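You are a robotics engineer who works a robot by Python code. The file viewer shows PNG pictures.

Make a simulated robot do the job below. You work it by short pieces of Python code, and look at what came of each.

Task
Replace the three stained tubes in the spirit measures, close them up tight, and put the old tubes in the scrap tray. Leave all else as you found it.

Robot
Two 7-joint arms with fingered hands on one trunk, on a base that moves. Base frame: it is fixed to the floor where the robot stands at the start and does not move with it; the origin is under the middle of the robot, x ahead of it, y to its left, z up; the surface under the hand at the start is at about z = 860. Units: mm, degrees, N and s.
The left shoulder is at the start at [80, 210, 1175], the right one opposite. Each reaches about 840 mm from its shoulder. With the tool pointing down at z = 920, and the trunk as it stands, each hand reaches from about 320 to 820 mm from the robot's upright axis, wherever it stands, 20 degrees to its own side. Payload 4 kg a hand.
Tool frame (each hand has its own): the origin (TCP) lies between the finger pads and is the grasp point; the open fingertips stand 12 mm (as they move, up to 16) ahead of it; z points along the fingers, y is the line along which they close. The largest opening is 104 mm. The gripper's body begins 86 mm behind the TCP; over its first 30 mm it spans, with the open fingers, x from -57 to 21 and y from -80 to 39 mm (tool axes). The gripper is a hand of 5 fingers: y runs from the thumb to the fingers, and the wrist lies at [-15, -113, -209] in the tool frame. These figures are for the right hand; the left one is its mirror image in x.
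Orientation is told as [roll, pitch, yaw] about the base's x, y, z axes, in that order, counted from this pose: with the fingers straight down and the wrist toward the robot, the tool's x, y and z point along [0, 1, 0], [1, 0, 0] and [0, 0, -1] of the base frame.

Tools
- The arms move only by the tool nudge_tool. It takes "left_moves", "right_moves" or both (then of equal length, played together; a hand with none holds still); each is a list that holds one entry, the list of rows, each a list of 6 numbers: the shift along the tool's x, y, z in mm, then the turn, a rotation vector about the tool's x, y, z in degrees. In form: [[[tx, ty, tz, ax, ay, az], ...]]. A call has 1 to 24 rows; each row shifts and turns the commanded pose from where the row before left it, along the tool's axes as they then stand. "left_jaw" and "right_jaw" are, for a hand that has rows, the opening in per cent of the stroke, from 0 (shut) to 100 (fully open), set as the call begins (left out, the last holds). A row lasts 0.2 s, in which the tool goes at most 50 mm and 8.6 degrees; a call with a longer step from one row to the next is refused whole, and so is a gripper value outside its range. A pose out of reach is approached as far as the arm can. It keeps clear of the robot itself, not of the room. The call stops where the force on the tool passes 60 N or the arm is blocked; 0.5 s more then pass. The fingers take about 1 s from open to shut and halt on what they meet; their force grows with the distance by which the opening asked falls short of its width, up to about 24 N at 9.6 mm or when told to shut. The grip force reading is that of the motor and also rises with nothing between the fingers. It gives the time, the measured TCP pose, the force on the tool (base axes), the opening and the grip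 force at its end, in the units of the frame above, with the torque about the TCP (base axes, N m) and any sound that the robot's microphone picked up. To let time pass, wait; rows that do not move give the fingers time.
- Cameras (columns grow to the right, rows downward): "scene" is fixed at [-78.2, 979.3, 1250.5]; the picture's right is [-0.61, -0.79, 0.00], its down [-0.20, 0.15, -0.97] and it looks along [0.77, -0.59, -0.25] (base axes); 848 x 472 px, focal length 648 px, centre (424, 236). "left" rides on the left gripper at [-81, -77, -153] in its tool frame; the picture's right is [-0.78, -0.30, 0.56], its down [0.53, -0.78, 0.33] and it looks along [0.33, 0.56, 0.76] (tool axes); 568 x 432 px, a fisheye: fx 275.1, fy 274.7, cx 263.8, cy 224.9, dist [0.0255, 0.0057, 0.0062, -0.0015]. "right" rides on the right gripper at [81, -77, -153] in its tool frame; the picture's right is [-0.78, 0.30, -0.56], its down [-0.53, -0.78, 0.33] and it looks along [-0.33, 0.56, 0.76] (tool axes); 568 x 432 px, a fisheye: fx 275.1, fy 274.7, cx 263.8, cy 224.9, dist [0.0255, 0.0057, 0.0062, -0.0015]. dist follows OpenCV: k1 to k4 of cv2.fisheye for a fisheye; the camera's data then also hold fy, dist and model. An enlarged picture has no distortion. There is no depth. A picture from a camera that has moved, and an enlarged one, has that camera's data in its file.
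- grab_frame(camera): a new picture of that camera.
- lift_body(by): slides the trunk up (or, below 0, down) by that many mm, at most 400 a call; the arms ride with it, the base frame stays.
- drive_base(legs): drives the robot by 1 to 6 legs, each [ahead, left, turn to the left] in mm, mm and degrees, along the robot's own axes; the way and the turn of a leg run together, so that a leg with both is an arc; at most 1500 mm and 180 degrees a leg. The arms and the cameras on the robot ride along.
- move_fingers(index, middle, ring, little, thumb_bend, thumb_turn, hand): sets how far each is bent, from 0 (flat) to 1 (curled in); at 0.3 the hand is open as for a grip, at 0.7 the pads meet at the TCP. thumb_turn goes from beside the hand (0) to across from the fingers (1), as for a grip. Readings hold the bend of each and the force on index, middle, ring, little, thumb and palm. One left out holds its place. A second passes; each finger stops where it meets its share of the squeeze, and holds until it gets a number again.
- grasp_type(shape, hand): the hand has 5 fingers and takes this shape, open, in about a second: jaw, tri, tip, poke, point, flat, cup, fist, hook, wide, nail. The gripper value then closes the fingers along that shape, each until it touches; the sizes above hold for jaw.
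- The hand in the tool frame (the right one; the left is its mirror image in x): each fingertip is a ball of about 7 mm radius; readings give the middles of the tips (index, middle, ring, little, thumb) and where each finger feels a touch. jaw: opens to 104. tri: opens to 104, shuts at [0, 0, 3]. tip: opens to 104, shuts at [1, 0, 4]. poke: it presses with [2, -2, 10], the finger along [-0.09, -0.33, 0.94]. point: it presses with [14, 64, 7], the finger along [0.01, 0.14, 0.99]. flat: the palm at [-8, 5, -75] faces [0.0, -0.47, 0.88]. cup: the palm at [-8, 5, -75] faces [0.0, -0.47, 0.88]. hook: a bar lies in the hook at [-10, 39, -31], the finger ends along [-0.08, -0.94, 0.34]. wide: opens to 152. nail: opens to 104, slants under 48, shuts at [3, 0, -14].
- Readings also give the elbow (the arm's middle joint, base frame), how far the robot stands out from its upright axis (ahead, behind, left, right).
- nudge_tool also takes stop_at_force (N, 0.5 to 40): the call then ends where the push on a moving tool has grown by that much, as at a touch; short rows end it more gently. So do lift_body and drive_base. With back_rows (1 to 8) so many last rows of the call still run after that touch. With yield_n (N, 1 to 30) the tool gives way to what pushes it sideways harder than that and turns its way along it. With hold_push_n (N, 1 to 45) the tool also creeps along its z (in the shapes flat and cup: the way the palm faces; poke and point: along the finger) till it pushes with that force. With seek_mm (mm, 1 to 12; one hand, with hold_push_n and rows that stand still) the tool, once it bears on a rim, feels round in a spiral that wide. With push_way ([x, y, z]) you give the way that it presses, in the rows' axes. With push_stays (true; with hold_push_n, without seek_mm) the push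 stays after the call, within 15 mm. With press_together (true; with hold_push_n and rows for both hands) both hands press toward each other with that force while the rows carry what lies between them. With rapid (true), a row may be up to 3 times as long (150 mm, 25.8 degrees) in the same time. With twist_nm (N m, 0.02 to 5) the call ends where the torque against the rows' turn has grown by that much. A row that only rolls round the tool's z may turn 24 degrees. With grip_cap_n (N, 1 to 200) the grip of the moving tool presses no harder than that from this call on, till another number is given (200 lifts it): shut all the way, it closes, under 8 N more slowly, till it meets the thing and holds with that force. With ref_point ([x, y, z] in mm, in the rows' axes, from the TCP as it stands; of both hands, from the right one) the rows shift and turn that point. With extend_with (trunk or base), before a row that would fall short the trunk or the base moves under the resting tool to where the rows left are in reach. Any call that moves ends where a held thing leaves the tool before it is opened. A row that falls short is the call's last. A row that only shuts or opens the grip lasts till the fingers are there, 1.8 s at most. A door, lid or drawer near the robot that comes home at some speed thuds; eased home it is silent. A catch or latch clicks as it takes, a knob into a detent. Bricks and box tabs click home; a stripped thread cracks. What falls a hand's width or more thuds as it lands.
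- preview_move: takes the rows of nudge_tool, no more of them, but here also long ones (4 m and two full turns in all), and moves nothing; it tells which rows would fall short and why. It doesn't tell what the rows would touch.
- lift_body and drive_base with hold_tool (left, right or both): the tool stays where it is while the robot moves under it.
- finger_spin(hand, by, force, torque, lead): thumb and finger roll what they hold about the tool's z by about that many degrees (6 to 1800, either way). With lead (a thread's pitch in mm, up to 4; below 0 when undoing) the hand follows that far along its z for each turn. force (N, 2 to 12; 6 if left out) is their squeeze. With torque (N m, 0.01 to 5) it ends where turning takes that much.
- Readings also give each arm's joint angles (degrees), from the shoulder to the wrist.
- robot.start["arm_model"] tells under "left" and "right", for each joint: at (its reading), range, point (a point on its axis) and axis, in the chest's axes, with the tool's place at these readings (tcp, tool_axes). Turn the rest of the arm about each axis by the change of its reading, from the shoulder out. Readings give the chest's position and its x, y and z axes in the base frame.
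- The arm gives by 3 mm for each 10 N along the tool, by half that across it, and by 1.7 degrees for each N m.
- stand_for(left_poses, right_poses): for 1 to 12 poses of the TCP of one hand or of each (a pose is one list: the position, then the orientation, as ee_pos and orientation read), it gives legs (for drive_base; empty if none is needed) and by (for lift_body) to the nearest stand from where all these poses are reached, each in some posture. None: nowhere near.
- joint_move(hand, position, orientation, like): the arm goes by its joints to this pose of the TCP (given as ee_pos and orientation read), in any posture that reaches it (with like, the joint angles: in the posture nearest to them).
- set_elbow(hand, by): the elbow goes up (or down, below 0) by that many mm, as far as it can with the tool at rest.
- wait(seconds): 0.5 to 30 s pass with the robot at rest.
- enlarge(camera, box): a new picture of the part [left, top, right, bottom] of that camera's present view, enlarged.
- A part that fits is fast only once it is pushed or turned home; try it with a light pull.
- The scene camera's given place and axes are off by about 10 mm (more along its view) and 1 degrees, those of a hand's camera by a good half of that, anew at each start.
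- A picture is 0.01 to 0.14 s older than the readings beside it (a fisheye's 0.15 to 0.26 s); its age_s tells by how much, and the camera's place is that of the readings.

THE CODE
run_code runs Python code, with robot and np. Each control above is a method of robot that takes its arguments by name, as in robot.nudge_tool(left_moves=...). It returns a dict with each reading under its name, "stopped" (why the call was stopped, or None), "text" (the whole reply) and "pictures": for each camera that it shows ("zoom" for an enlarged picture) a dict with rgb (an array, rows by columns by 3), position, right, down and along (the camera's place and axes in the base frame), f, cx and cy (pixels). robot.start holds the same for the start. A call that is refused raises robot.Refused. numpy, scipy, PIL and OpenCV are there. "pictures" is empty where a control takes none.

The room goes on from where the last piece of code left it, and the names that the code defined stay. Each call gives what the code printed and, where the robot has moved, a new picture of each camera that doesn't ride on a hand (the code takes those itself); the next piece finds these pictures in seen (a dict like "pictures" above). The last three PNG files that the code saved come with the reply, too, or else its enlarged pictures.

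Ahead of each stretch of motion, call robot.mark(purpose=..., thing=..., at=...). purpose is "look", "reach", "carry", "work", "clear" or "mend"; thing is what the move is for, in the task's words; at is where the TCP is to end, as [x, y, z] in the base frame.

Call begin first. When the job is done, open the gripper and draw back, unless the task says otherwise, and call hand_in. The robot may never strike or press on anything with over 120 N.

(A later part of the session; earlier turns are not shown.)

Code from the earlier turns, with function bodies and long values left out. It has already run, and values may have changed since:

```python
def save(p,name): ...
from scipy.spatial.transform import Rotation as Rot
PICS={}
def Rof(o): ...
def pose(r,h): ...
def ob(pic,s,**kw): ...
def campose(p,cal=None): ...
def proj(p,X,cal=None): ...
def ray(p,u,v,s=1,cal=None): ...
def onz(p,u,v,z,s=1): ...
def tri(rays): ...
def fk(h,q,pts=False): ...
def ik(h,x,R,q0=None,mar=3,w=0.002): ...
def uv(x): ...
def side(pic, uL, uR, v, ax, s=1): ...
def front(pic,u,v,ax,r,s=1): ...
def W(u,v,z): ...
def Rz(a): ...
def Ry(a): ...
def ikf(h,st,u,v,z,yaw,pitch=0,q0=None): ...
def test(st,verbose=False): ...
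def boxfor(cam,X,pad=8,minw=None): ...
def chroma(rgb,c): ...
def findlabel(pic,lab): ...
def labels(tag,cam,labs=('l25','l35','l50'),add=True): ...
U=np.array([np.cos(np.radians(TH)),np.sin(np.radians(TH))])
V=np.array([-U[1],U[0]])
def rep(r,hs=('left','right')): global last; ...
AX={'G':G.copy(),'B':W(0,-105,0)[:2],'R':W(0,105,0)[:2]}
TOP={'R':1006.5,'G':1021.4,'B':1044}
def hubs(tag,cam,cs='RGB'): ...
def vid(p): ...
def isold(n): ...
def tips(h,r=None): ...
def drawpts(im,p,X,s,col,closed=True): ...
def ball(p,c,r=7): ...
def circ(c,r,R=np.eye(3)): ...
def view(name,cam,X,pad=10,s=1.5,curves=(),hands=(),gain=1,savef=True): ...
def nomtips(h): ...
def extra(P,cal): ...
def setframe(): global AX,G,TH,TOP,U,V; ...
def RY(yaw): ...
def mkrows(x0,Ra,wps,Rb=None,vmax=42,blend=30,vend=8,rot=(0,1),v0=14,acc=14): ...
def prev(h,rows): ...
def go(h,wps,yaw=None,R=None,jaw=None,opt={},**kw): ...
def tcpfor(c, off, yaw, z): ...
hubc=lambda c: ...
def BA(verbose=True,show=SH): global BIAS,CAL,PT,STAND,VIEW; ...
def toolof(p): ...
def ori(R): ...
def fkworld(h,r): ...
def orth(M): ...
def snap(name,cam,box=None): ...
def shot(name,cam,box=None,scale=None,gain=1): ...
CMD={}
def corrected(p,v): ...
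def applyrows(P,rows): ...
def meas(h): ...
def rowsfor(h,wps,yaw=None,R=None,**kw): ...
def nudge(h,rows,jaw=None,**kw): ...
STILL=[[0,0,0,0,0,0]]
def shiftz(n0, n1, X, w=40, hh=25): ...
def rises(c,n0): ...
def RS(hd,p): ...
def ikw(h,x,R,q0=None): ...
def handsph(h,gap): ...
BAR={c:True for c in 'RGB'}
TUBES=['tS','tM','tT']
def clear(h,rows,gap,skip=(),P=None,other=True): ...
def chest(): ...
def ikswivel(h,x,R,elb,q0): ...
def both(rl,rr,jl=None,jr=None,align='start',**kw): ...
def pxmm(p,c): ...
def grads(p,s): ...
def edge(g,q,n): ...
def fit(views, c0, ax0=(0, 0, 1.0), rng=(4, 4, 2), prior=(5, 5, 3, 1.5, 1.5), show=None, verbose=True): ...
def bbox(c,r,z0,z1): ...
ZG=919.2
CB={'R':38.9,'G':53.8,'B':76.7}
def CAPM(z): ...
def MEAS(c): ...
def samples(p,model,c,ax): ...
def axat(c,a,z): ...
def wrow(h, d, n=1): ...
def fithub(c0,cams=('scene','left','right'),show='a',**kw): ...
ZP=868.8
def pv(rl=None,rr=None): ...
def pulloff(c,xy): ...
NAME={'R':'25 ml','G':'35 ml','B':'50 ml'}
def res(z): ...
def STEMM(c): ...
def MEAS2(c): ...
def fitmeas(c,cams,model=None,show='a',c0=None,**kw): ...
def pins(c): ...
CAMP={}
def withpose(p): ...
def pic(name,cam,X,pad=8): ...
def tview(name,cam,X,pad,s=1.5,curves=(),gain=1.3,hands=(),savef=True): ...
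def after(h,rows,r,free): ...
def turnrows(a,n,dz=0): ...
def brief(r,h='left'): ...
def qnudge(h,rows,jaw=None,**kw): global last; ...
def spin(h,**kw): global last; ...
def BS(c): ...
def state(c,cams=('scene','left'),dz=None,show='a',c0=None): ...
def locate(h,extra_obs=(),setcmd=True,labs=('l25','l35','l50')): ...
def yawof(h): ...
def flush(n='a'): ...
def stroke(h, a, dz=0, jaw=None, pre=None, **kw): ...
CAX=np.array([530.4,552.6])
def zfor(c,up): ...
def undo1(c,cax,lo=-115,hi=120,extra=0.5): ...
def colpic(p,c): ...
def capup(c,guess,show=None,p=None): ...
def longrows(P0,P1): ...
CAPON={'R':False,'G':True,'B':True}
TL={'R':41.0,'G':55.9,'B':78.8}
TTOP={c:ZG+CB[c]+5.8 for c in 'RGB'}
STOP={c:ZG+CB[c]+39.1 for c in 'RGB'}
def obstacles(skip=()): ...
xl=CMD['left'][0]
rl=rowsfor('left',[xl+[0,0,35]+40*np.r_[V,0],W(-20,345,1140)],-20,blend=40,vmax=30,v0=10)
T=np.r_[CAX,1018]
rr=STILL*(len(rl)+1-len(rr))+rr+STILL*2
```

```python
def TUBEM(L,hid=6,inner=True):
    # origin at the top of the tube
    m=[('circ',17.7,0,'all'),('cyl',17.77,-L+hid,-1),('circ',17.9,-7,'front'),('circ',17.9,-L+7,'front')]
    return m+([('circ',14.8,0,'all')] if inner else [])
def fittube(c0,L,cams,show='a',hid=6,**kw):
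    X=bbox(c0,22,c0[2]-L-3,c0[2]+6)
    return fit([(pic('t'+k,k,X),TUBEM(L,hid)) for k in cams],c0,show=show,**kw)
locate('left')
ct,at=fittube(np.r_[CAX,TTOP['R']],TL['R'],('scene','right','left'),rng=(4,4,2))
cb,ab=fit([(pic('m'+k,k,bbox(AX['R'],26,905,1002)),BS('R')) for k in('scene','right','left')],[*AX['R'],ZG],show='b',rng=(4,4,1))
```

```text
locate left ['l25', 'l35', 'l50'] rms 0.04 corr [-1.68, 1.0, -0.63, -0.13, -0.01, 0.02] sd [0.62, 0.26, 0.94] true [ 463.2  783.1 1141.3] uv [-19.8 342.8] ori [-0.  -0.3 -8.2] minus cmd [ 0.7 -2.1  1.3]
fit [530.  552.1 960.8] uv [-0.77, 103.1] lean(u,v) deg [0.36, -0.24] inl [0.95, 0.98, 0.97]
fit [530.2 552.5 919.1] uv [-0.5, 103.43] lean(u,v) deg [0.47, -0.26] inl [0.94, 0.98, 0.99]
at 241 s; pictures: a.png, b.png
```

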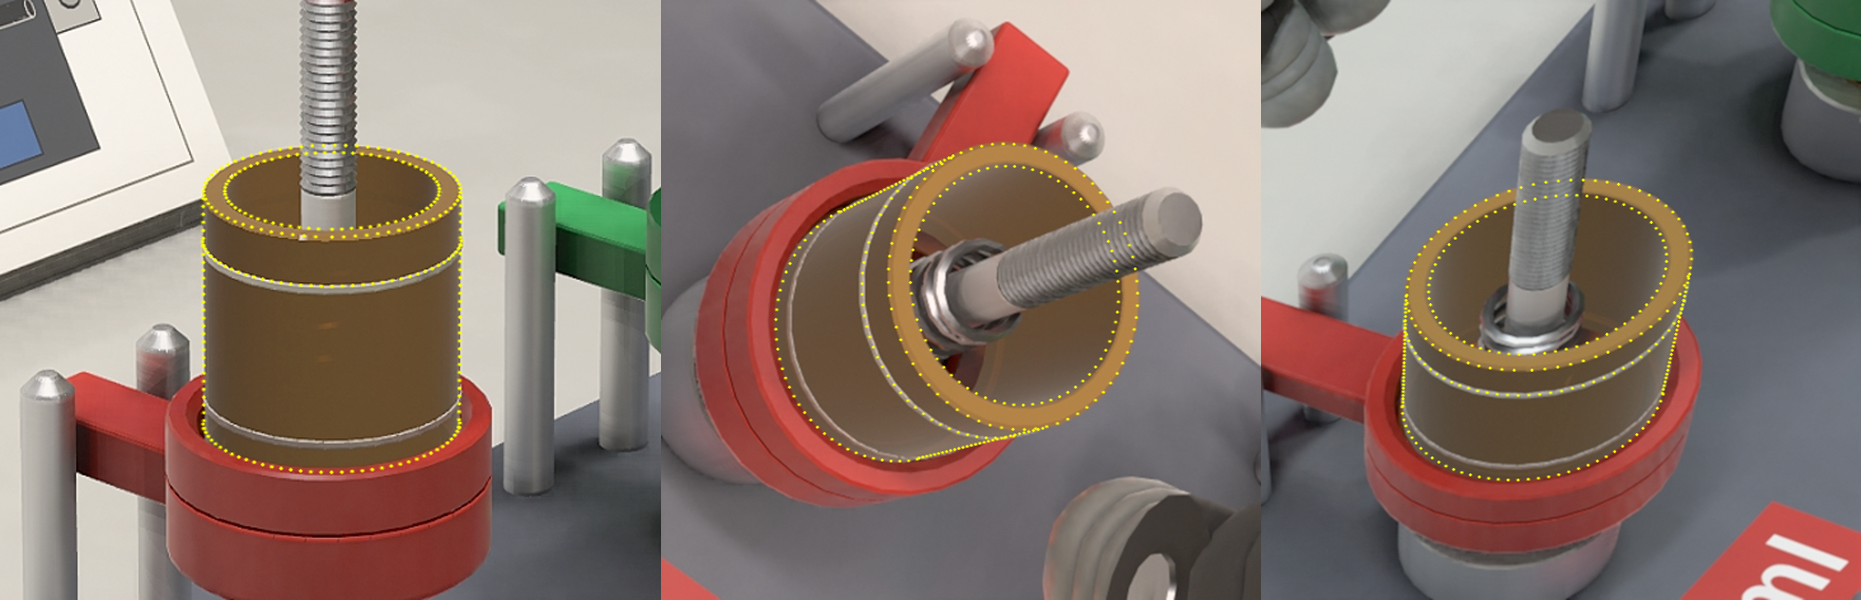

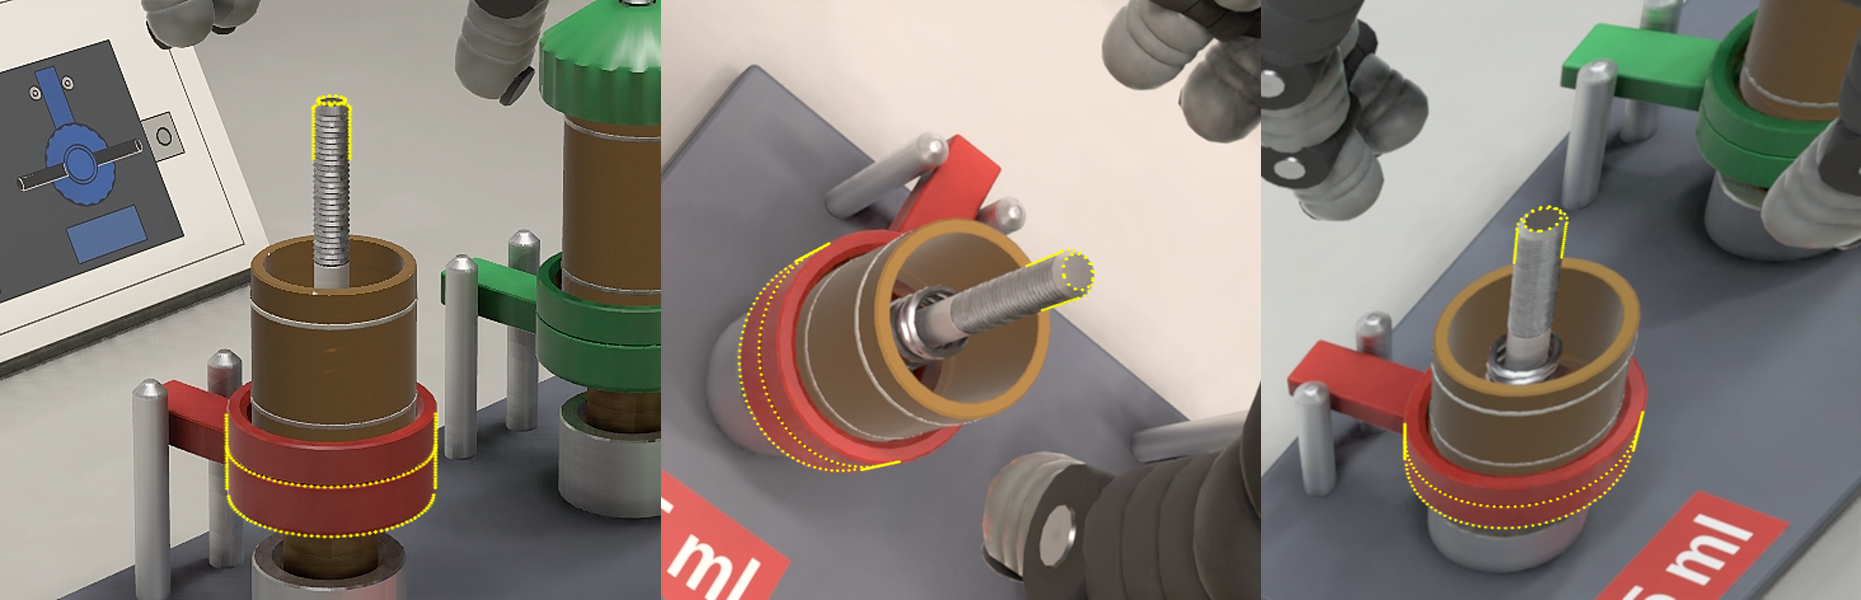

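```python
TL={'R':37.0,'G':52.0,'B':74.9};TTOP={c:ZG+CB[c]+2.7 for c in 'RGB'}
def TUBEM(L,hid=5,inner=True):
    m=[('circ',17.7,0,'all'),('cyl',17.77,-L+hid,-1),('circ',17.9,-7.3,'front'),('circ',17.9,-L+7.3,'front')]
    return m+([('circ',14.8,0,'all')] if inner else [])
def takeold(c,ct,yaw=8):
    T=np.r_[ct[:2],ct[2]-4.5]
    r=go('right',[T+[0,0,40],T],yaw,blend=15,v0=8,acc=7,vmax=22,vend=6)
    robot.mark(purpose='carry',thing=f'old tube of the {NAME[c]} measure',at=W(345,-450,910).tolist())
    r=nudge('right',STILL*2,jaw=0,grip_cap_n=12);print(r['right_fingertips'])
    up=STOP[c]-(ct[2]-TL[c])+10
    r=nudge('right',rowsfor('right',[CMD['right'][0]+[0,0,up]],v0=5,acc=6,vmax=22,vend=10)+STILL*2);print(r['right_fingertips'])
    return up
up=takeold('R',ct)
xt,Rt=locate('right')
c2,a2=fittube(ct+[0,0,up],TL['R'],('scene','right','left'),hid=0,rng=(4,4,3),prior=(5,5,3,4,4))
print('tube top in tool',Rt.T@(c2-xt),'axis',np.degrees(Rt.T@a2)[:2])
shot('b','scene',[370,255,430,395],1.8,gain=1.5);
```

```text
t 242.7 stopped: None
right [529.3 551.7 956.7] uv [ -1.6 102.8] ori [0.1, 0.0, 19.3] F [0.2, -0.3, 0.5] M [0.01, 0.01, 0.0] gap 57.6 ff [0.0, 0.0, 0.0, 0.0, 0.1, 0.0] q [-61.2, 47.6, 31.2, 32.1, -57.8, -56.8, 66.6]
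  > right joints allow a turn about the tool's z of: [20.0, -100.0]
   cmd [530.  552.1 956.3] meas-cmd [-1.   0.3  1.3]
t 244.8 stopped: None
right [529.2 551.7 956.8] uv [ -1.7 102.9] ori [0.1, 0.0, 19.3] F [0.3, 0.2, 1.0] M [-0.02, -0.01, -0.03] gap 28.5 ff [5.4, 5.2, 0.0, 0.0, 9.9, 0.1] q [-61.3, 47.6, 31.2, 32.2, -57.8, -56.8, 66.5]
  > right joints allow a turn about the tool's z of: [20.0, -100.0]
   cmd [530.  552.1 956.3] meas-cmd [-1.1  0.3  1.4]
[[9.0, 19.2, 4.1], [-8.1, 20.0, 3.8], [-24.9, -7.4, -61.4], [-36.6, -7.1, -66.8], [0.0, -23.8, 2.9]]
t 246.9 stopped: None
right [ 530.1  551.1 1039.1] uv [ -0.9 102.1] ori [0.1, 0.0, 19.3] F [-0.5, 0.2, -0.6] M [0.0, -0.01, -0.02] gap 28.6 ff [5.1, 5.1, 0.1, 0.0, 10.1, 0.0] q [-66.2, 48.7, 34.4, 48.4, -54.3, -67.7, 54.1]
  > right joints allow a turn about the tool's z of: [30.0, -120.0]
   cmd [ 530.   552.1 1039.7] meas-cmd [-0.2 -0.3  0.2]
[[9.0, 19.2, 4.1], [-8.4, 20.4, 3.4], [-25.2, -4.9, -65.2], [-36.7, -6.2, -71.1], [0.0, -23.8, 2.9]]
locate right ['l25', 'l35', 'l50'] rms 0.02 corr [-0.55, -1.35, -0.46, -0.04, -0.02, 0.1] sd [0.4, 0.21, 0.47] true [ 530.1  550.8 1039.5] uv [ -0.9 101.8] ori [-0.1 -0.  19.4] minus cmd [ 0.1 -1.3 -0.2]
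fit [ 528.9  549.8 1043.8] uv [-2.29, 101.09] lean(u,v) deg [-1.0, 0.09] inl [0.83, 0.83, 0.93]
tube top in tool [-0.5 -1.5 -4.4] axis [ 0.2 -1. ]
at 247 s; pictures: scene, a.png, b.png
```

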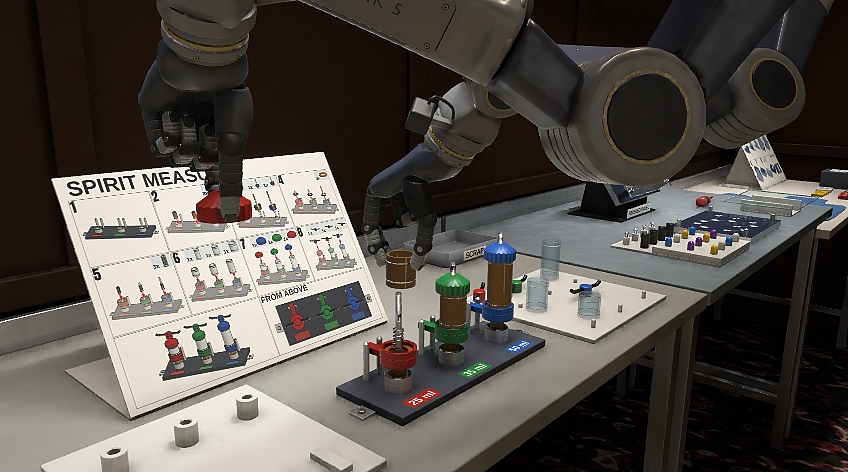

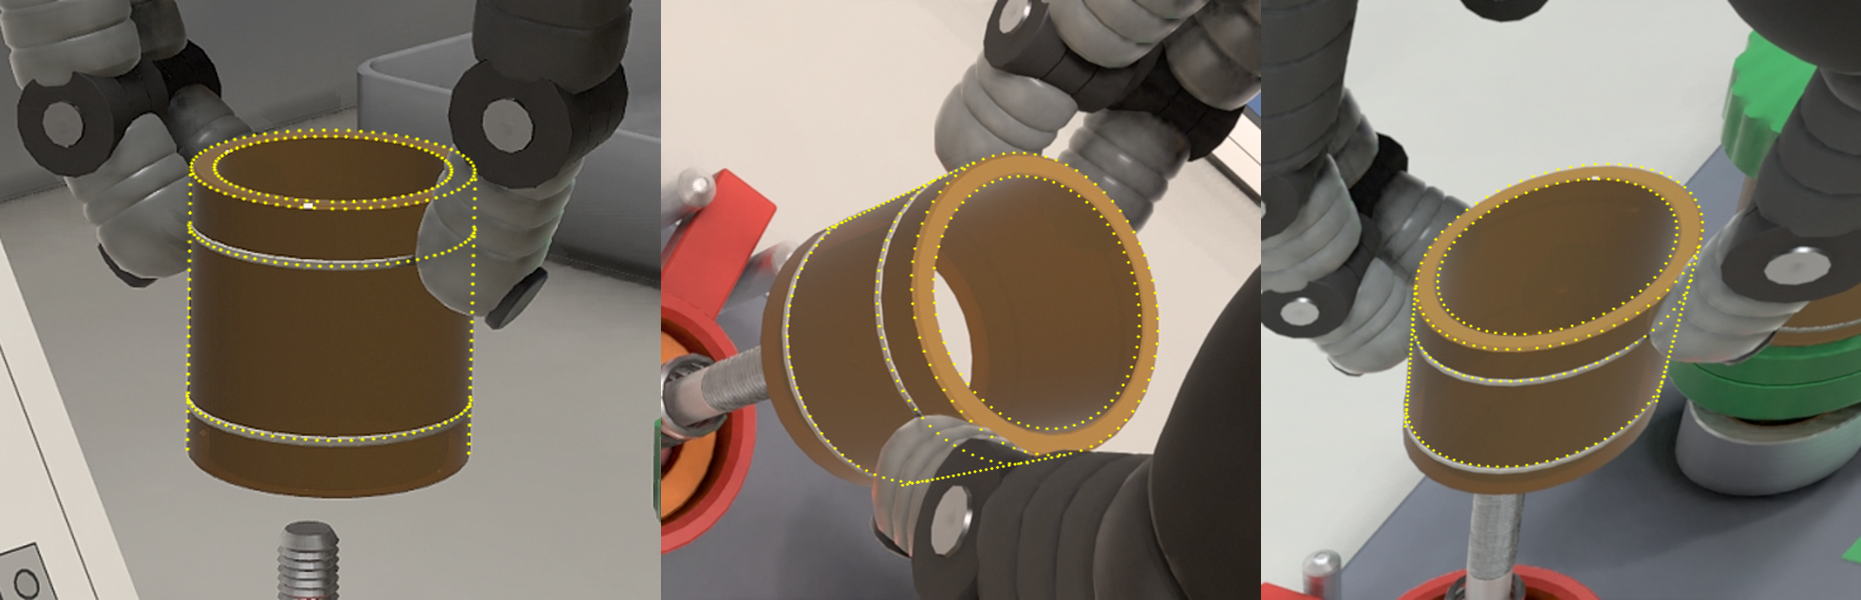

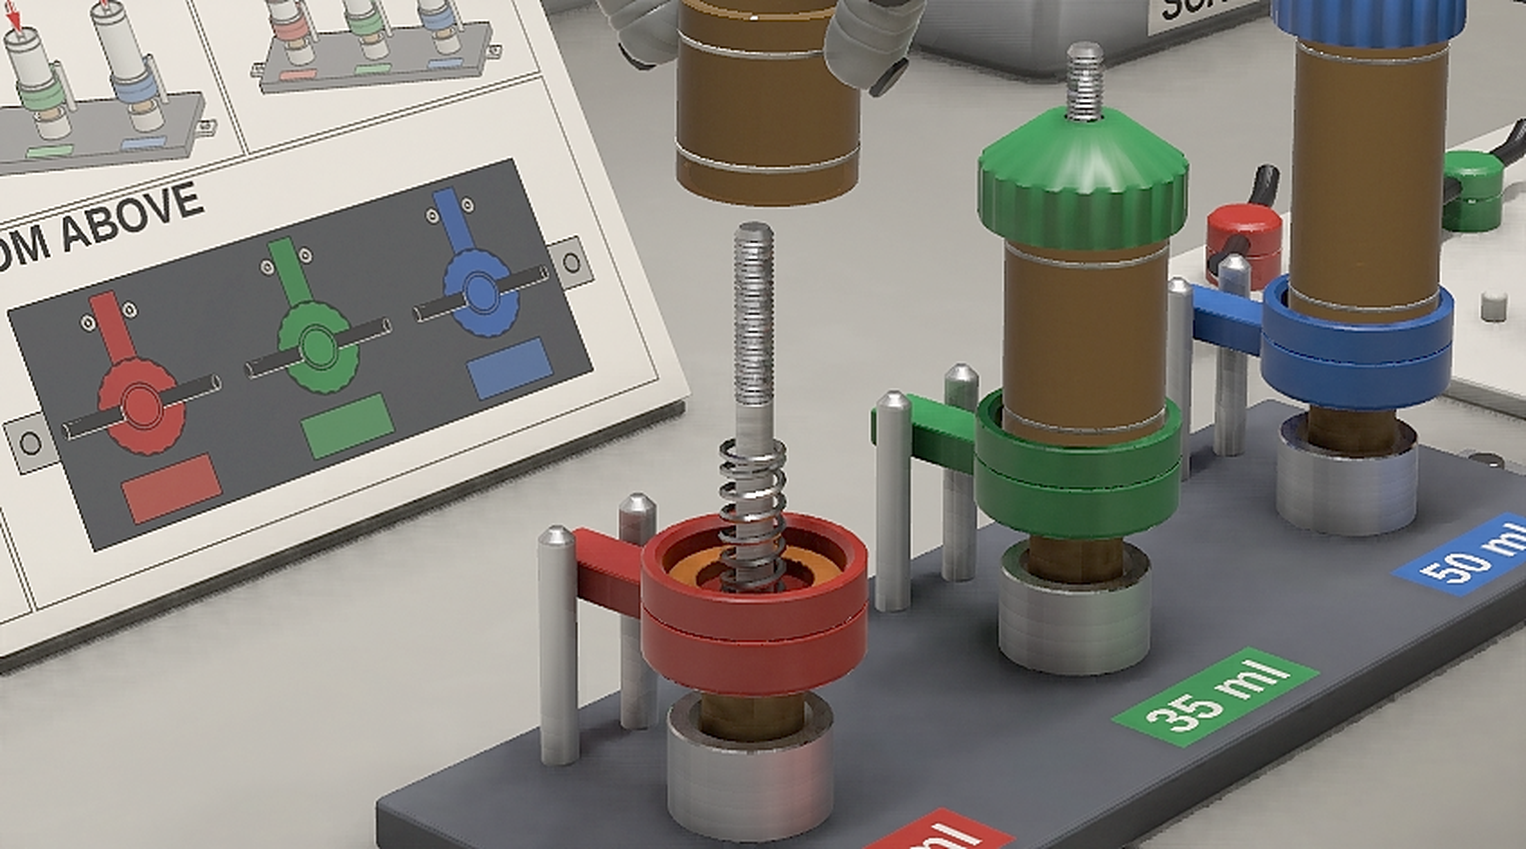

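```python
SCR={'R':W(352,-402,0)[:2],'G':W(342,-456,0)[:2],'B':W(342,-508,0)[:2]}
ZT=864.5;P=np.r_[SCR['R'],ZT+32.6]
rr=rowsfor('right',[W(25,90,1085),W(90,-150,1090),P+[0,0,130+45]],0,blend=[35,100],vmax=46,vend=12)
print(len(rr));clear('right',rr,36,skip='R');
if pv(None,rr):
    robot.mark(purpose='carry',thing='old tube of the 25 ml measure',at=P.tolist())
    r=nudge('right',rr)
    r=rep(robot.lift_body(by=-130))
    for h in('left','right'):CMD[h]=(CMD[h][0]+[0,0,-130],CMD[h][1]);CAMP.pop(h,None);print(h,'meas-cmd',meas(h)[0]-CMD[h][0])
    shot('b','right',scale=2);shot('a','scene',[390,190,520,275],1.5)
```

```text
17
clear {}
   preview: every row is in reach
t 251.4 stopped: None
right [ 974.8  128.8 1067.6] uv [ 349.8 -401. ] ori [0.3, 0.2, 11.6] F [-0.2, -0.2, -0.5] M [0.01, -0.01, 0.02] gap 29.4 ff [6.3, 4.7, 0.1, 0.1, 10.3, 0.1] q [6.2, 62.3, 45.5, 32.5, -28.3, -51.0, -17.7]
  > right joints allow a turn about the tool's z of: [50.0, -30.0]
   cmd [ 977.1  128.2 1072.1] meas-cmd [-2.6  0.7 -4. ]
t 253.5 stopped: None
left [ 462.5  781.4 1013.6] uv [-20.8 341.3] ori [0.0, -0.3, -8.1] F [-0.8, 0.1, -0.1] M [-0.01, 0.0, -0.01] gap 37.7 ff [12.9, 0.0, 0.1, 0.0, 12.8, 0.0] q [41.7, 47.8, -8.2, 65.5, 41.2, -95.8, -59.6]
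right [975.7 128.4 941.4] uv [ 350.6 -401.6] ori [0.2, 0.2, 11.6] F [0.6, 0.5, -0.8] M [0.0, -0.04, -0.02] gap 28.4 ff [5.6, 5.8, 0.0, 0.0, 10.7, 0.0] q [6.1, 62.6, 45.9, 32.3, -28.8, -50.9, -17.7]
left meas-cmd [-1.8 -0.2  2. ]
right meas-cmd [-1.7  0.3 -0.2]
at 254 s; pictures: scene, b.png, a.png
```

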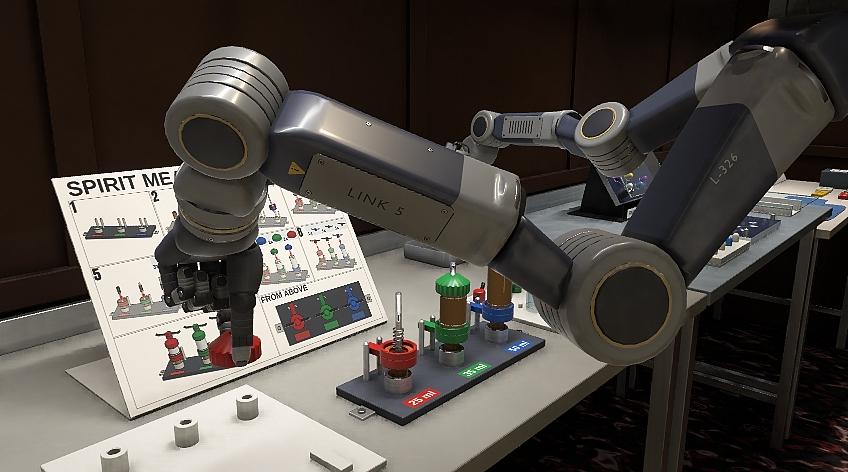

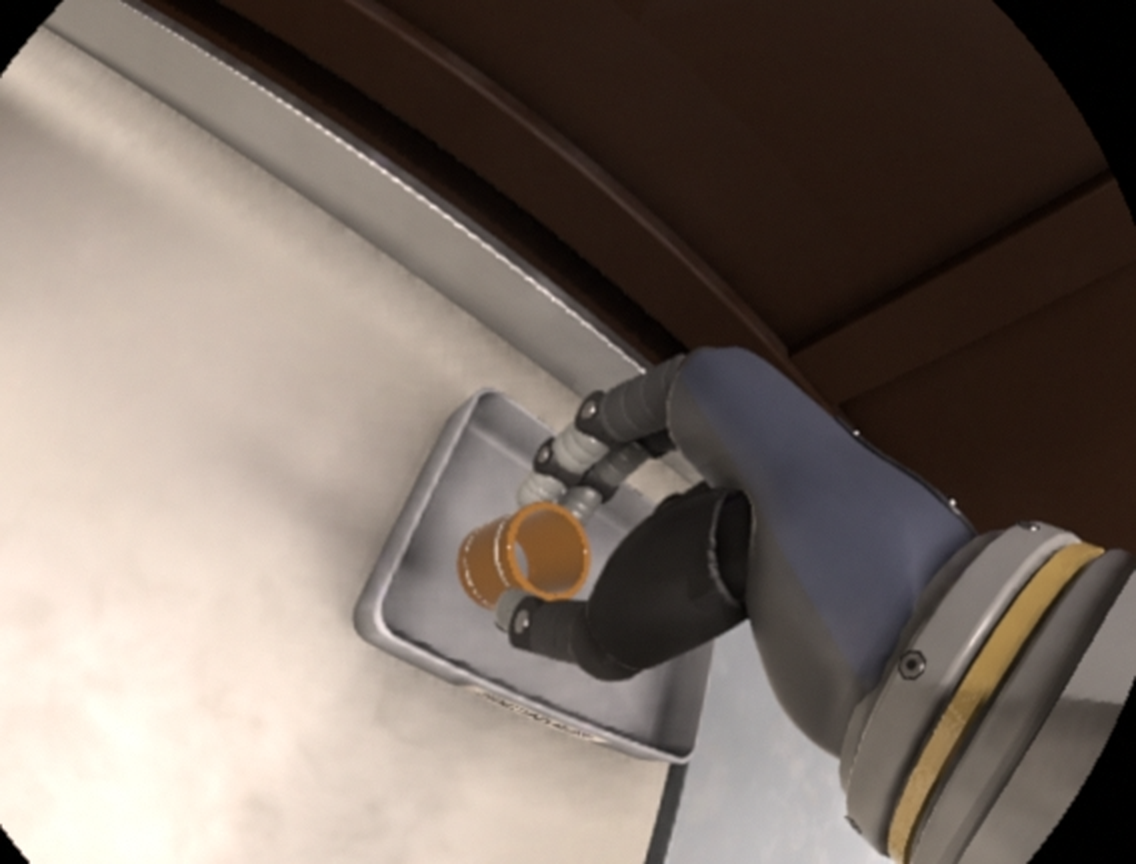

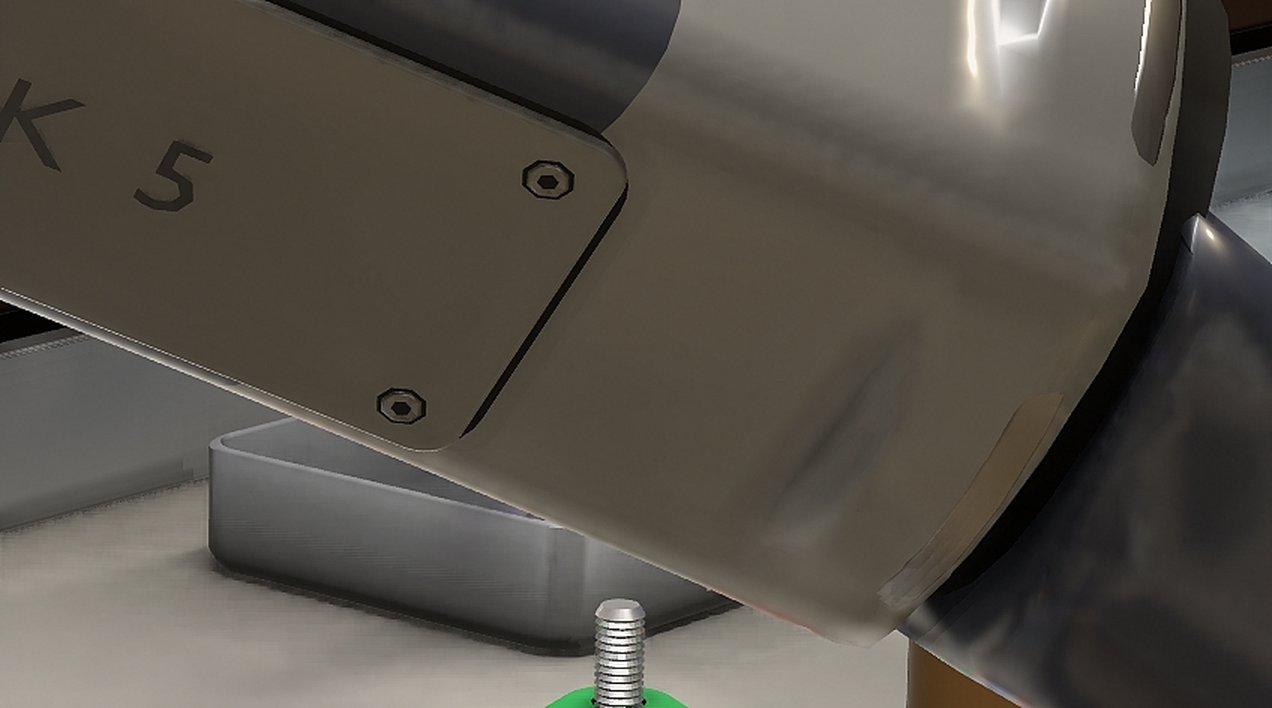

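```python
for u,v in((379,622),(484,390),(692,759),(530,706)):print(uv(onz('b',u,v,895,2)))
r=go('right',[np.r_[SCR['R'],P[2]+9]],v0=10,acc=8,vend=8)
r=nudge('right',wrow('right',[0,0,-16],5),stop_at_force=2.5)
shot('b','right',scale=2);
```

```text
[ 311.6 -369.5]
[ 430.8 -368.1]
[ 310.8 -552.4]
[ 306.8 -443.9]
t 254.6 stopped: None
right [976.2 128.6 902.6] uv [ 351.2 -401.5] ori [0.3, 0.2, 11.6] F [-0.7, -0.3, -0.1] M [0.0, 0.0, 0.01] gap 28.4 ff [5.6, 5.8, 0.0, 0.1, 10.7, 0.0] q [8.7, 61.6, 45.2, 25.1, -29.1, -44.5, -16.2]
  > right joints allow a turn about the tool's z of: [40.0, -20.0]
   cmd [977.1 128.2 906.1] meas-cmd [-1.2  0.5 -3. ]
t 255.9 stopped: stopped in row 4 (right hand): the force on the tool changed by as much as was asked; the commanded pose now lies on the row's line, as far along as the tool got
right [975.9 127.7 897.5] uv [ 350.7 -402.3] ori [0.2, 0.3, 11.6] F [-0.9, 0.1, 0.6] M [-0.01, 0.0, -0.01] gap 28.4 ff [5.6, 5.8, 0.0, 0.0, 10.8, 0.1] q [9.2, 61.5, 44.9, 24.0, -29.1, -43.6, -16.0]
  > right joints allow a turn about the tool's z of: [40.0, -20.0]
  > stopped in row 4 (right hand): the force on the tool changed by as much as was asked; the commanded pose now lies on the row's line, as far along as the tool got
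   cmd [975.7 127.8 898. ] meas-cmd [0. 0. 0.]
at 256 s; pictures: scene, b.png
```

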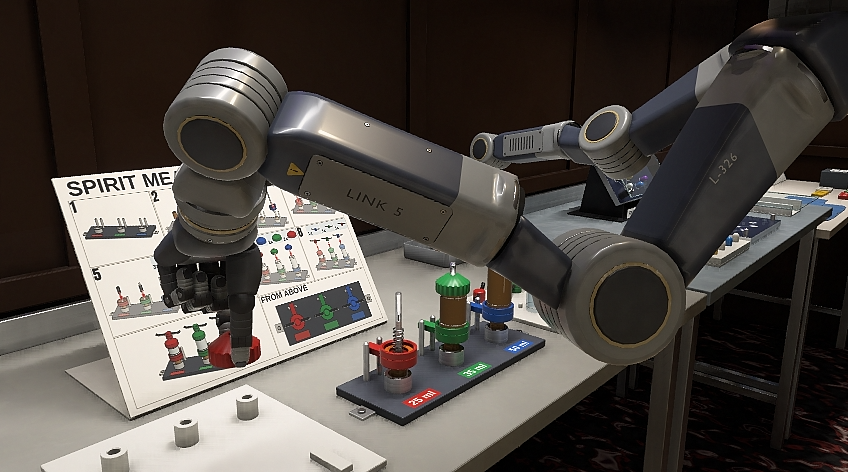

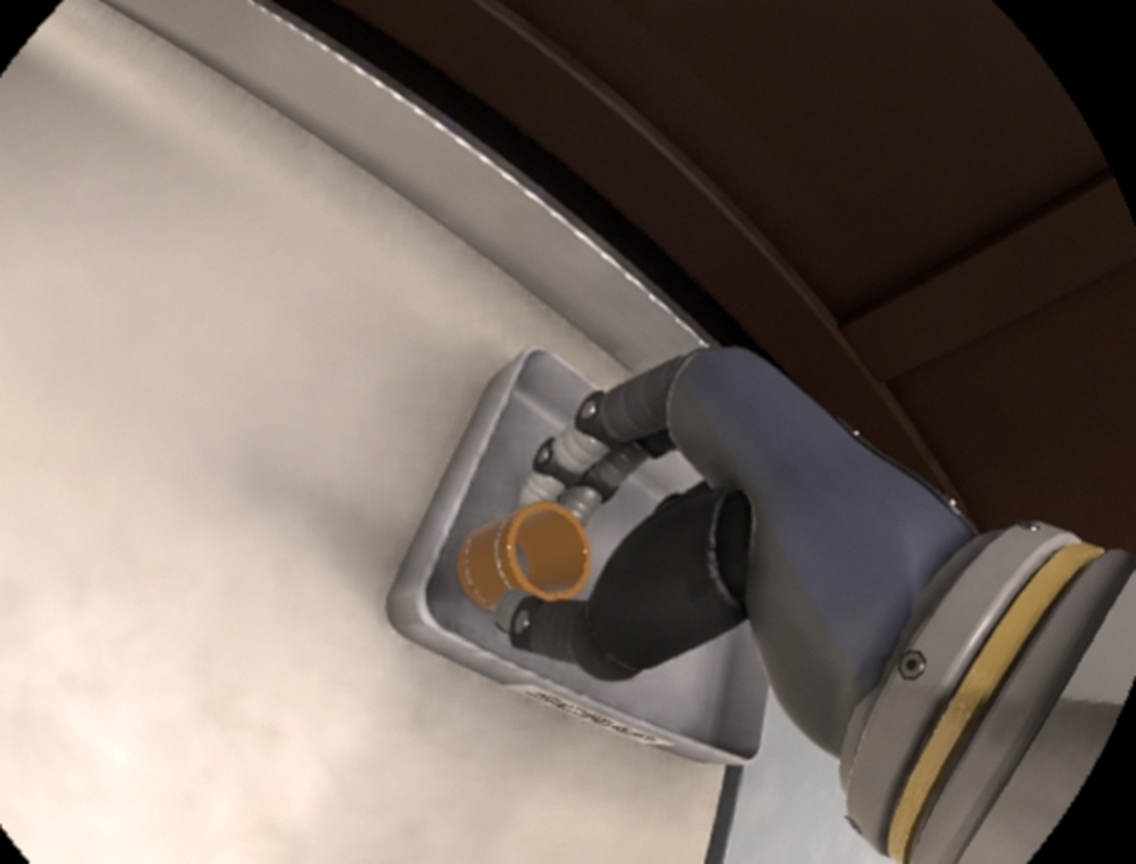

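```python
def leave(h,wps,yaw,blend,**kw):
    rr=STILL+wrow(h,[0,0,3]);P0=applyrows(CMD[h],rr)
    return rr+mkrows(P0[0],P0[1],wps,RY(yaw),blend=blend,v0=12,vmax=46,**kw)+STILL*2
x=CMD['right'][0];T=np.r_[PT['tS'][:2],948]
rr=leave('right',[x+[0,0,95],T+[0,0,50],T],8,[55,45]);print(len(rr));clear('right',rr,44)
if pv(None,rr):
    robot.mark(purpose='reach',thing='new 25 ml tube',at=[*PT['tS'][:2],901])
    r=nudge('right',rr,jaw=40)
    xt,Rt=locate('right');shot('b','right',scale=2)
    def NEWM(L):return [('circ',17.7,0,'all'),('cyl',17.77,-L+1,-1),('circ',17.9,-7.3,'all'),('circ',17.9,-L+7.3,'all'),('circ',14.8,0,'all'),('circ',17.7,-L,'front')]
    def fitnew(c0,L,cams,show='a',**kw):
        X=bbox(c0,22,c0[2]-L-3,c0[2]+6)
        return fit([(pic('t'+k,k,X),NEWM(L)) for k in cams],c0,show=show,**kw)
    cn,an=fitnew(np.r_[PT['tS'][:2],ZP+37],37,('right',),rng=(5,5,1),prior=(5,5,1,.3,.3));print(PT['tS'])
```

```text
19
clear {'tS': 26, 'tM': 35, 'bench': 10}
   preview: every row is in reach
t 261.3 stopped: None
right [559.1 153.3 947.5] uv [ -52.5 -293.4] ori [-0.2, -0.2, 19.4] F [0.6, -0.6, -0.2] M [0.01, -0.03, -0.02] gap 41.5 ff [0.1, 0.1, 0.1, 0.0, 0.0, 0.0] q [-59.8, -25.5, 37.8, 130.1, -6.0, -78.4, 35.9]
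  > right joints allow a turn about the tool's z of: [60.0, -100.0]
   cmd [559.9 153.2 948. ] meas-cmd [-1.1  0.2 -0. ]
locate right ['l50'] rms 0.01 corr [-2.35, 2.31, 3.07, 0.08, 0.03, 0.06] sd [0.48, 0.37, 0.8] true [557.4 155.9 947.5] uv [ -53.6 -290.5] ori [-0.2 -0.2 19.4] minus cmd [-2.6  2.7 -0.5]
fit [559.2 153.2 909.4] uv [-52.36, -293.53] lean(u,v) deg [0.12, 0.37] inl [0.95]
[559.9 153.2 907.8]
at 261 s; pictures: scene, b.png, a.png
```

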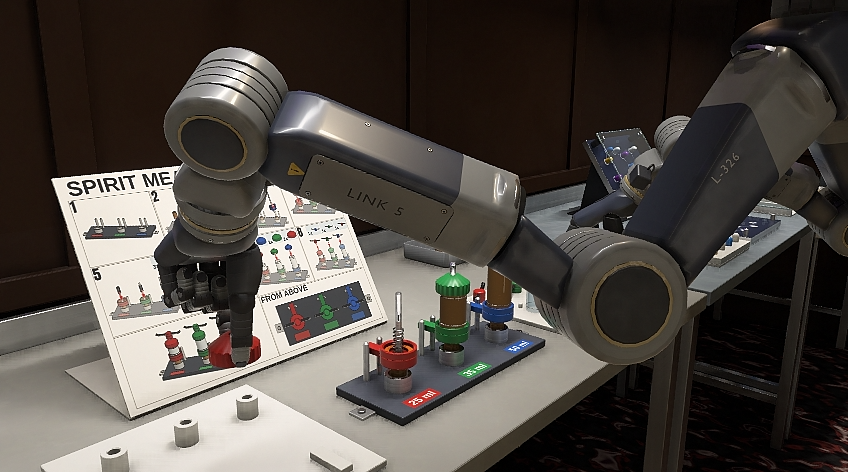

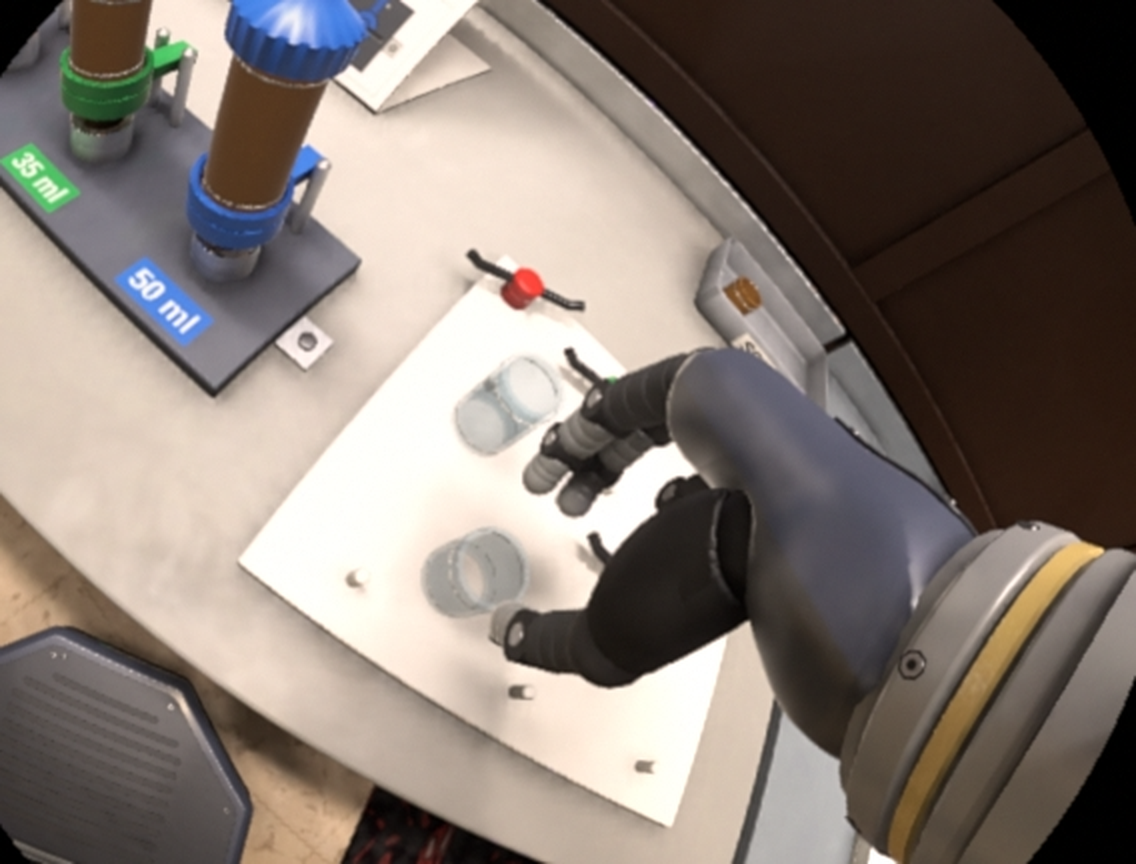

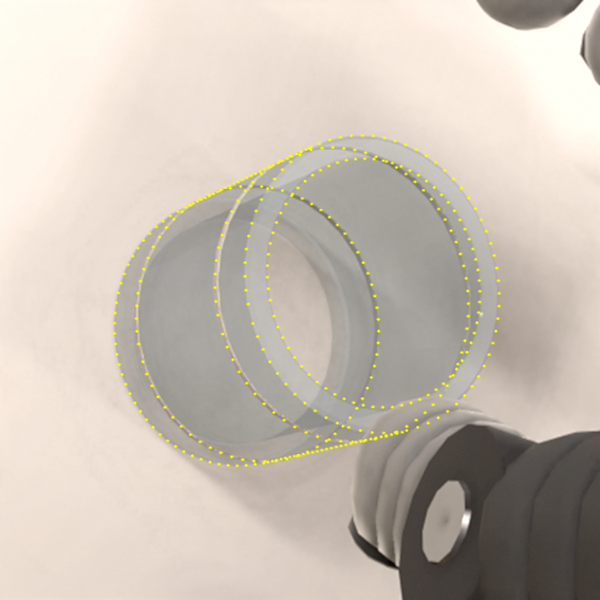

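```python
def alongray(cam,c,z):
    o=campose(PICS['t'+cam])[0];return o+(c-o)*(z-o[2])/(c[2]-o[2])
cn2=alongray('right',cn,907.3);print(cn2)
T=tcpfor(cn2,(0,-0.8),8,cn2[2]-6.5)
r=go('right',[T+[0,0,25],T],8,jaw=56,blend=15,v0=7,acc=6,vmax=16,vend=6)
robot.mark(purpose='carry',thing='new 25 ml tube',at=[*CAX,955])
r=nudge('right',STILL*2,jaw=0,grip_cap_n=12);print(r['right_fingertips'])
TUBES.remove('tS')
x=CMD['right'][0];H=np.r_[cb[:2],STOP['R']+31+10]
rr=rowsfor('right',[x+[0,0,205],W(0,40,1105),H+[0,0,25],H],8,blend=[110,40,20],vmax=46,v0=10)+STILL*2
print(len(rr));clear('right',rr,36,skip='R')
def tubeclear(rows,L,c):
    P=CMD['right'];m={}
    for rw in rows:
        for f in range(4):
            P=applyrows(P,[np.array(rw)/4]);b=P[0]+P[1]@[0,0,L-6]
            for n,a0,a1,rad in obstacles(c):
                a0,a1=np.array(a0),np.array(a1)
                if abs(a0[2]-a1[2])<1:continue
                dh=np.linalg.norm(b[:2]-a1[:2])-rad-18;dv=b[2]-(a1[2]+rad);m[n]=min(m.get(n,1e9),max(dh,dv))
    print('tube clear',{k:int(v) for k,v in m.items() if v<45})
tubeclear(rr,37,'R');pv(None,rr)
```

```text
[560.4 152.6 907.3]
t 262.5 stopped: None
right [564.6 150.6 900. ] uv [ -47.6 -297.2] ori [0.2, 0.1, 19.8] F [0.0, -0.4, 0.0] M [0.0, 0.0, -0.04] gap 57.1 ff [0.0, 0.0, 0.1, 0.1, 0.0, 0.1] q [-57.7, -29.1, 34.0, 122.7, -6.5, -67.9, 39.2]
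  > right joints allow a turn about the tool's z of: [70.0, -100.0]
   cmd [561.2 152.9 900.8] meas-cmd [ 2.5 -1.2  0.1]
t 264.6 stopped: None
right [564.4 150.7 900.4] uv [ -47.8 -297. ] ori [0.2, 0.1, 19.8] F [0.4, -0.2, 1.3] M [0.01, -0.01, -0.04] gap 28.0 ff [5.6, 5.4, 0.0, 0.0, 11.0, 0.0] q [-57.7, -29.1, 34.0, 122.8, -6.5, -67.9, 39.3]
  > right joints allow a turn about the tool's z of: [70.0, -100.0]
   cmd [561.2 152.9 900.8] meas-cmd [ 2.3 -1.1  0.5]
[[9.2, 19.6, 3.8], [-8.6, 21.7, 4.4], [-25.4, -7.5, -60.9], [-36.6, -8.7, -67.0], [0.3, -22.9, 2.1]]
19
clear {'tM': 17, 'bench': 18}
tube clear {'Bstem': 38}
   preview: every row is in reach
at 265 s; pictures: scene
```

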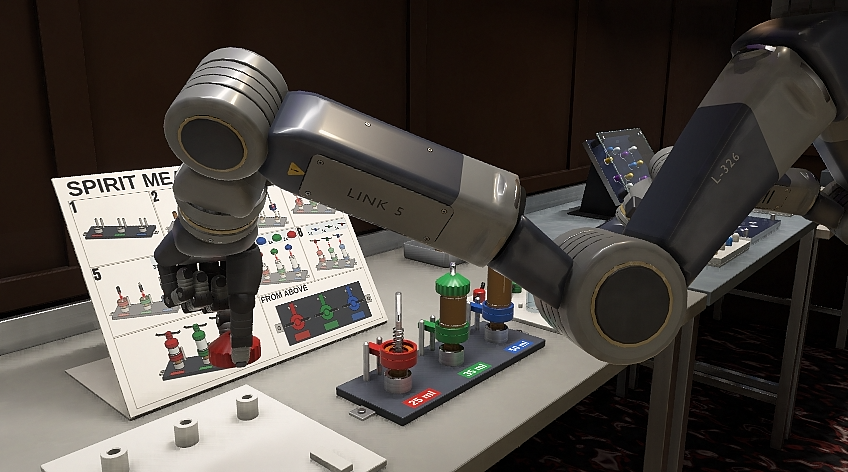

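```python
r=nudge('right',rr)
xt,Rt=locate('right');locate('left')
def held_tube(c,show='a',cams=('scene','right','left')):
    xt,Rt=CAMP['right']['tool']
    c2,a2=fitnew(xt+Rt@INH[0],TL[c],cams,show=show,ax0=-Rt@INH[1],rng=(3,3,3),prior=(4,4,3,3,3))
    INH[0]=Rt.T@(c2-xt);INH[1]=-Rt.T@a2;print('   top in tool',INH[0],'axis',np.degrees(INH[1][:2]),'bottom',c2-a2*TL[c]);return c2,a2
def bodyfit(c,cams=('scene','right','left'),show='b',model=None,c0=None):
    return fit([(pic('m'+k,k,bbox(AX[c],26,905,STOP[c]+5)),model or BS(c)+[('circ',22.3,8.2,'all')]) for k in cams],[*AX[c],ZG] if c0 is None else c0,show=show,rng=(4,4,1),prior=(5,5,1,1.5,1.5))
INH=[np.array([0,-1.2,-6.5]),np.array([0,0,1.])]
c2,a2=held_tube('R');cb,ab=bodyfit('R')
```

```text
t 269.4 stopped: None
right [ 532.6  552.4 1038.6] uv [  1.8 102.9] ori [0.2, 0.1, 19.8] F [0.4, -0.9, 0.2] M [0.0, 0.0, 0.03] gap 27.6 ff [6.2, 5.2, 0.0, 0.0, 10.7, 0.0] q [-69.2, 58.9, 37.6, 59.4, -57.6, -80.3, 40.5]
  > right joints allow a turn about the tool's z of: [50.0, -130.0]
   cmd [ 530.2  552.5 1038.2] meas-cmd [1.4 1.  1.3]
locate right ['l25', 'l35', 'l50'] rms 0.02 corr [-1.85, -0.12, -0.31, 0.01, 0.0, -0.07] sd [0.4, 0.2, 0.47] true [ 531.6  552.8 1037.6] uv [  0.9 103.4] ori [ 0.1 -0.  19.9] minus cmd [ 1.4  0.3 -0.6]
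locate left ['l25', 'l35', 'l50'] rms 0.03 corr [-1.77, 0.7, -0.32, 0.0, -0.02, -0.0] sd [0.42, 0.22, 0.84] true [ 463.1  781.8 1011.8] uv [-20.2 341.5] ori [-0.  -0.3 -8.3] minus cmd [-0.1 -1.4  0.5]
fit [ 530.4  552.5 1044.2] uv [-0.3, 103.36] lean(u,v) deg [0.23, -0.41] inl [0.84, 0.8, 0.84]
   top in tool [ 0.1 -1.2 -6.6] axis [ 0.3 -0.2] bottom [ 530.2  552.7 1007.2]
fit [529.8 552.5 919.3] uv [-0.89, 103.54] lean(u,v) deg [0.19, -0.01] inl [0.96, 0.92, 0.94]
at 269 s; pictures: scene, a.png, b.png
```

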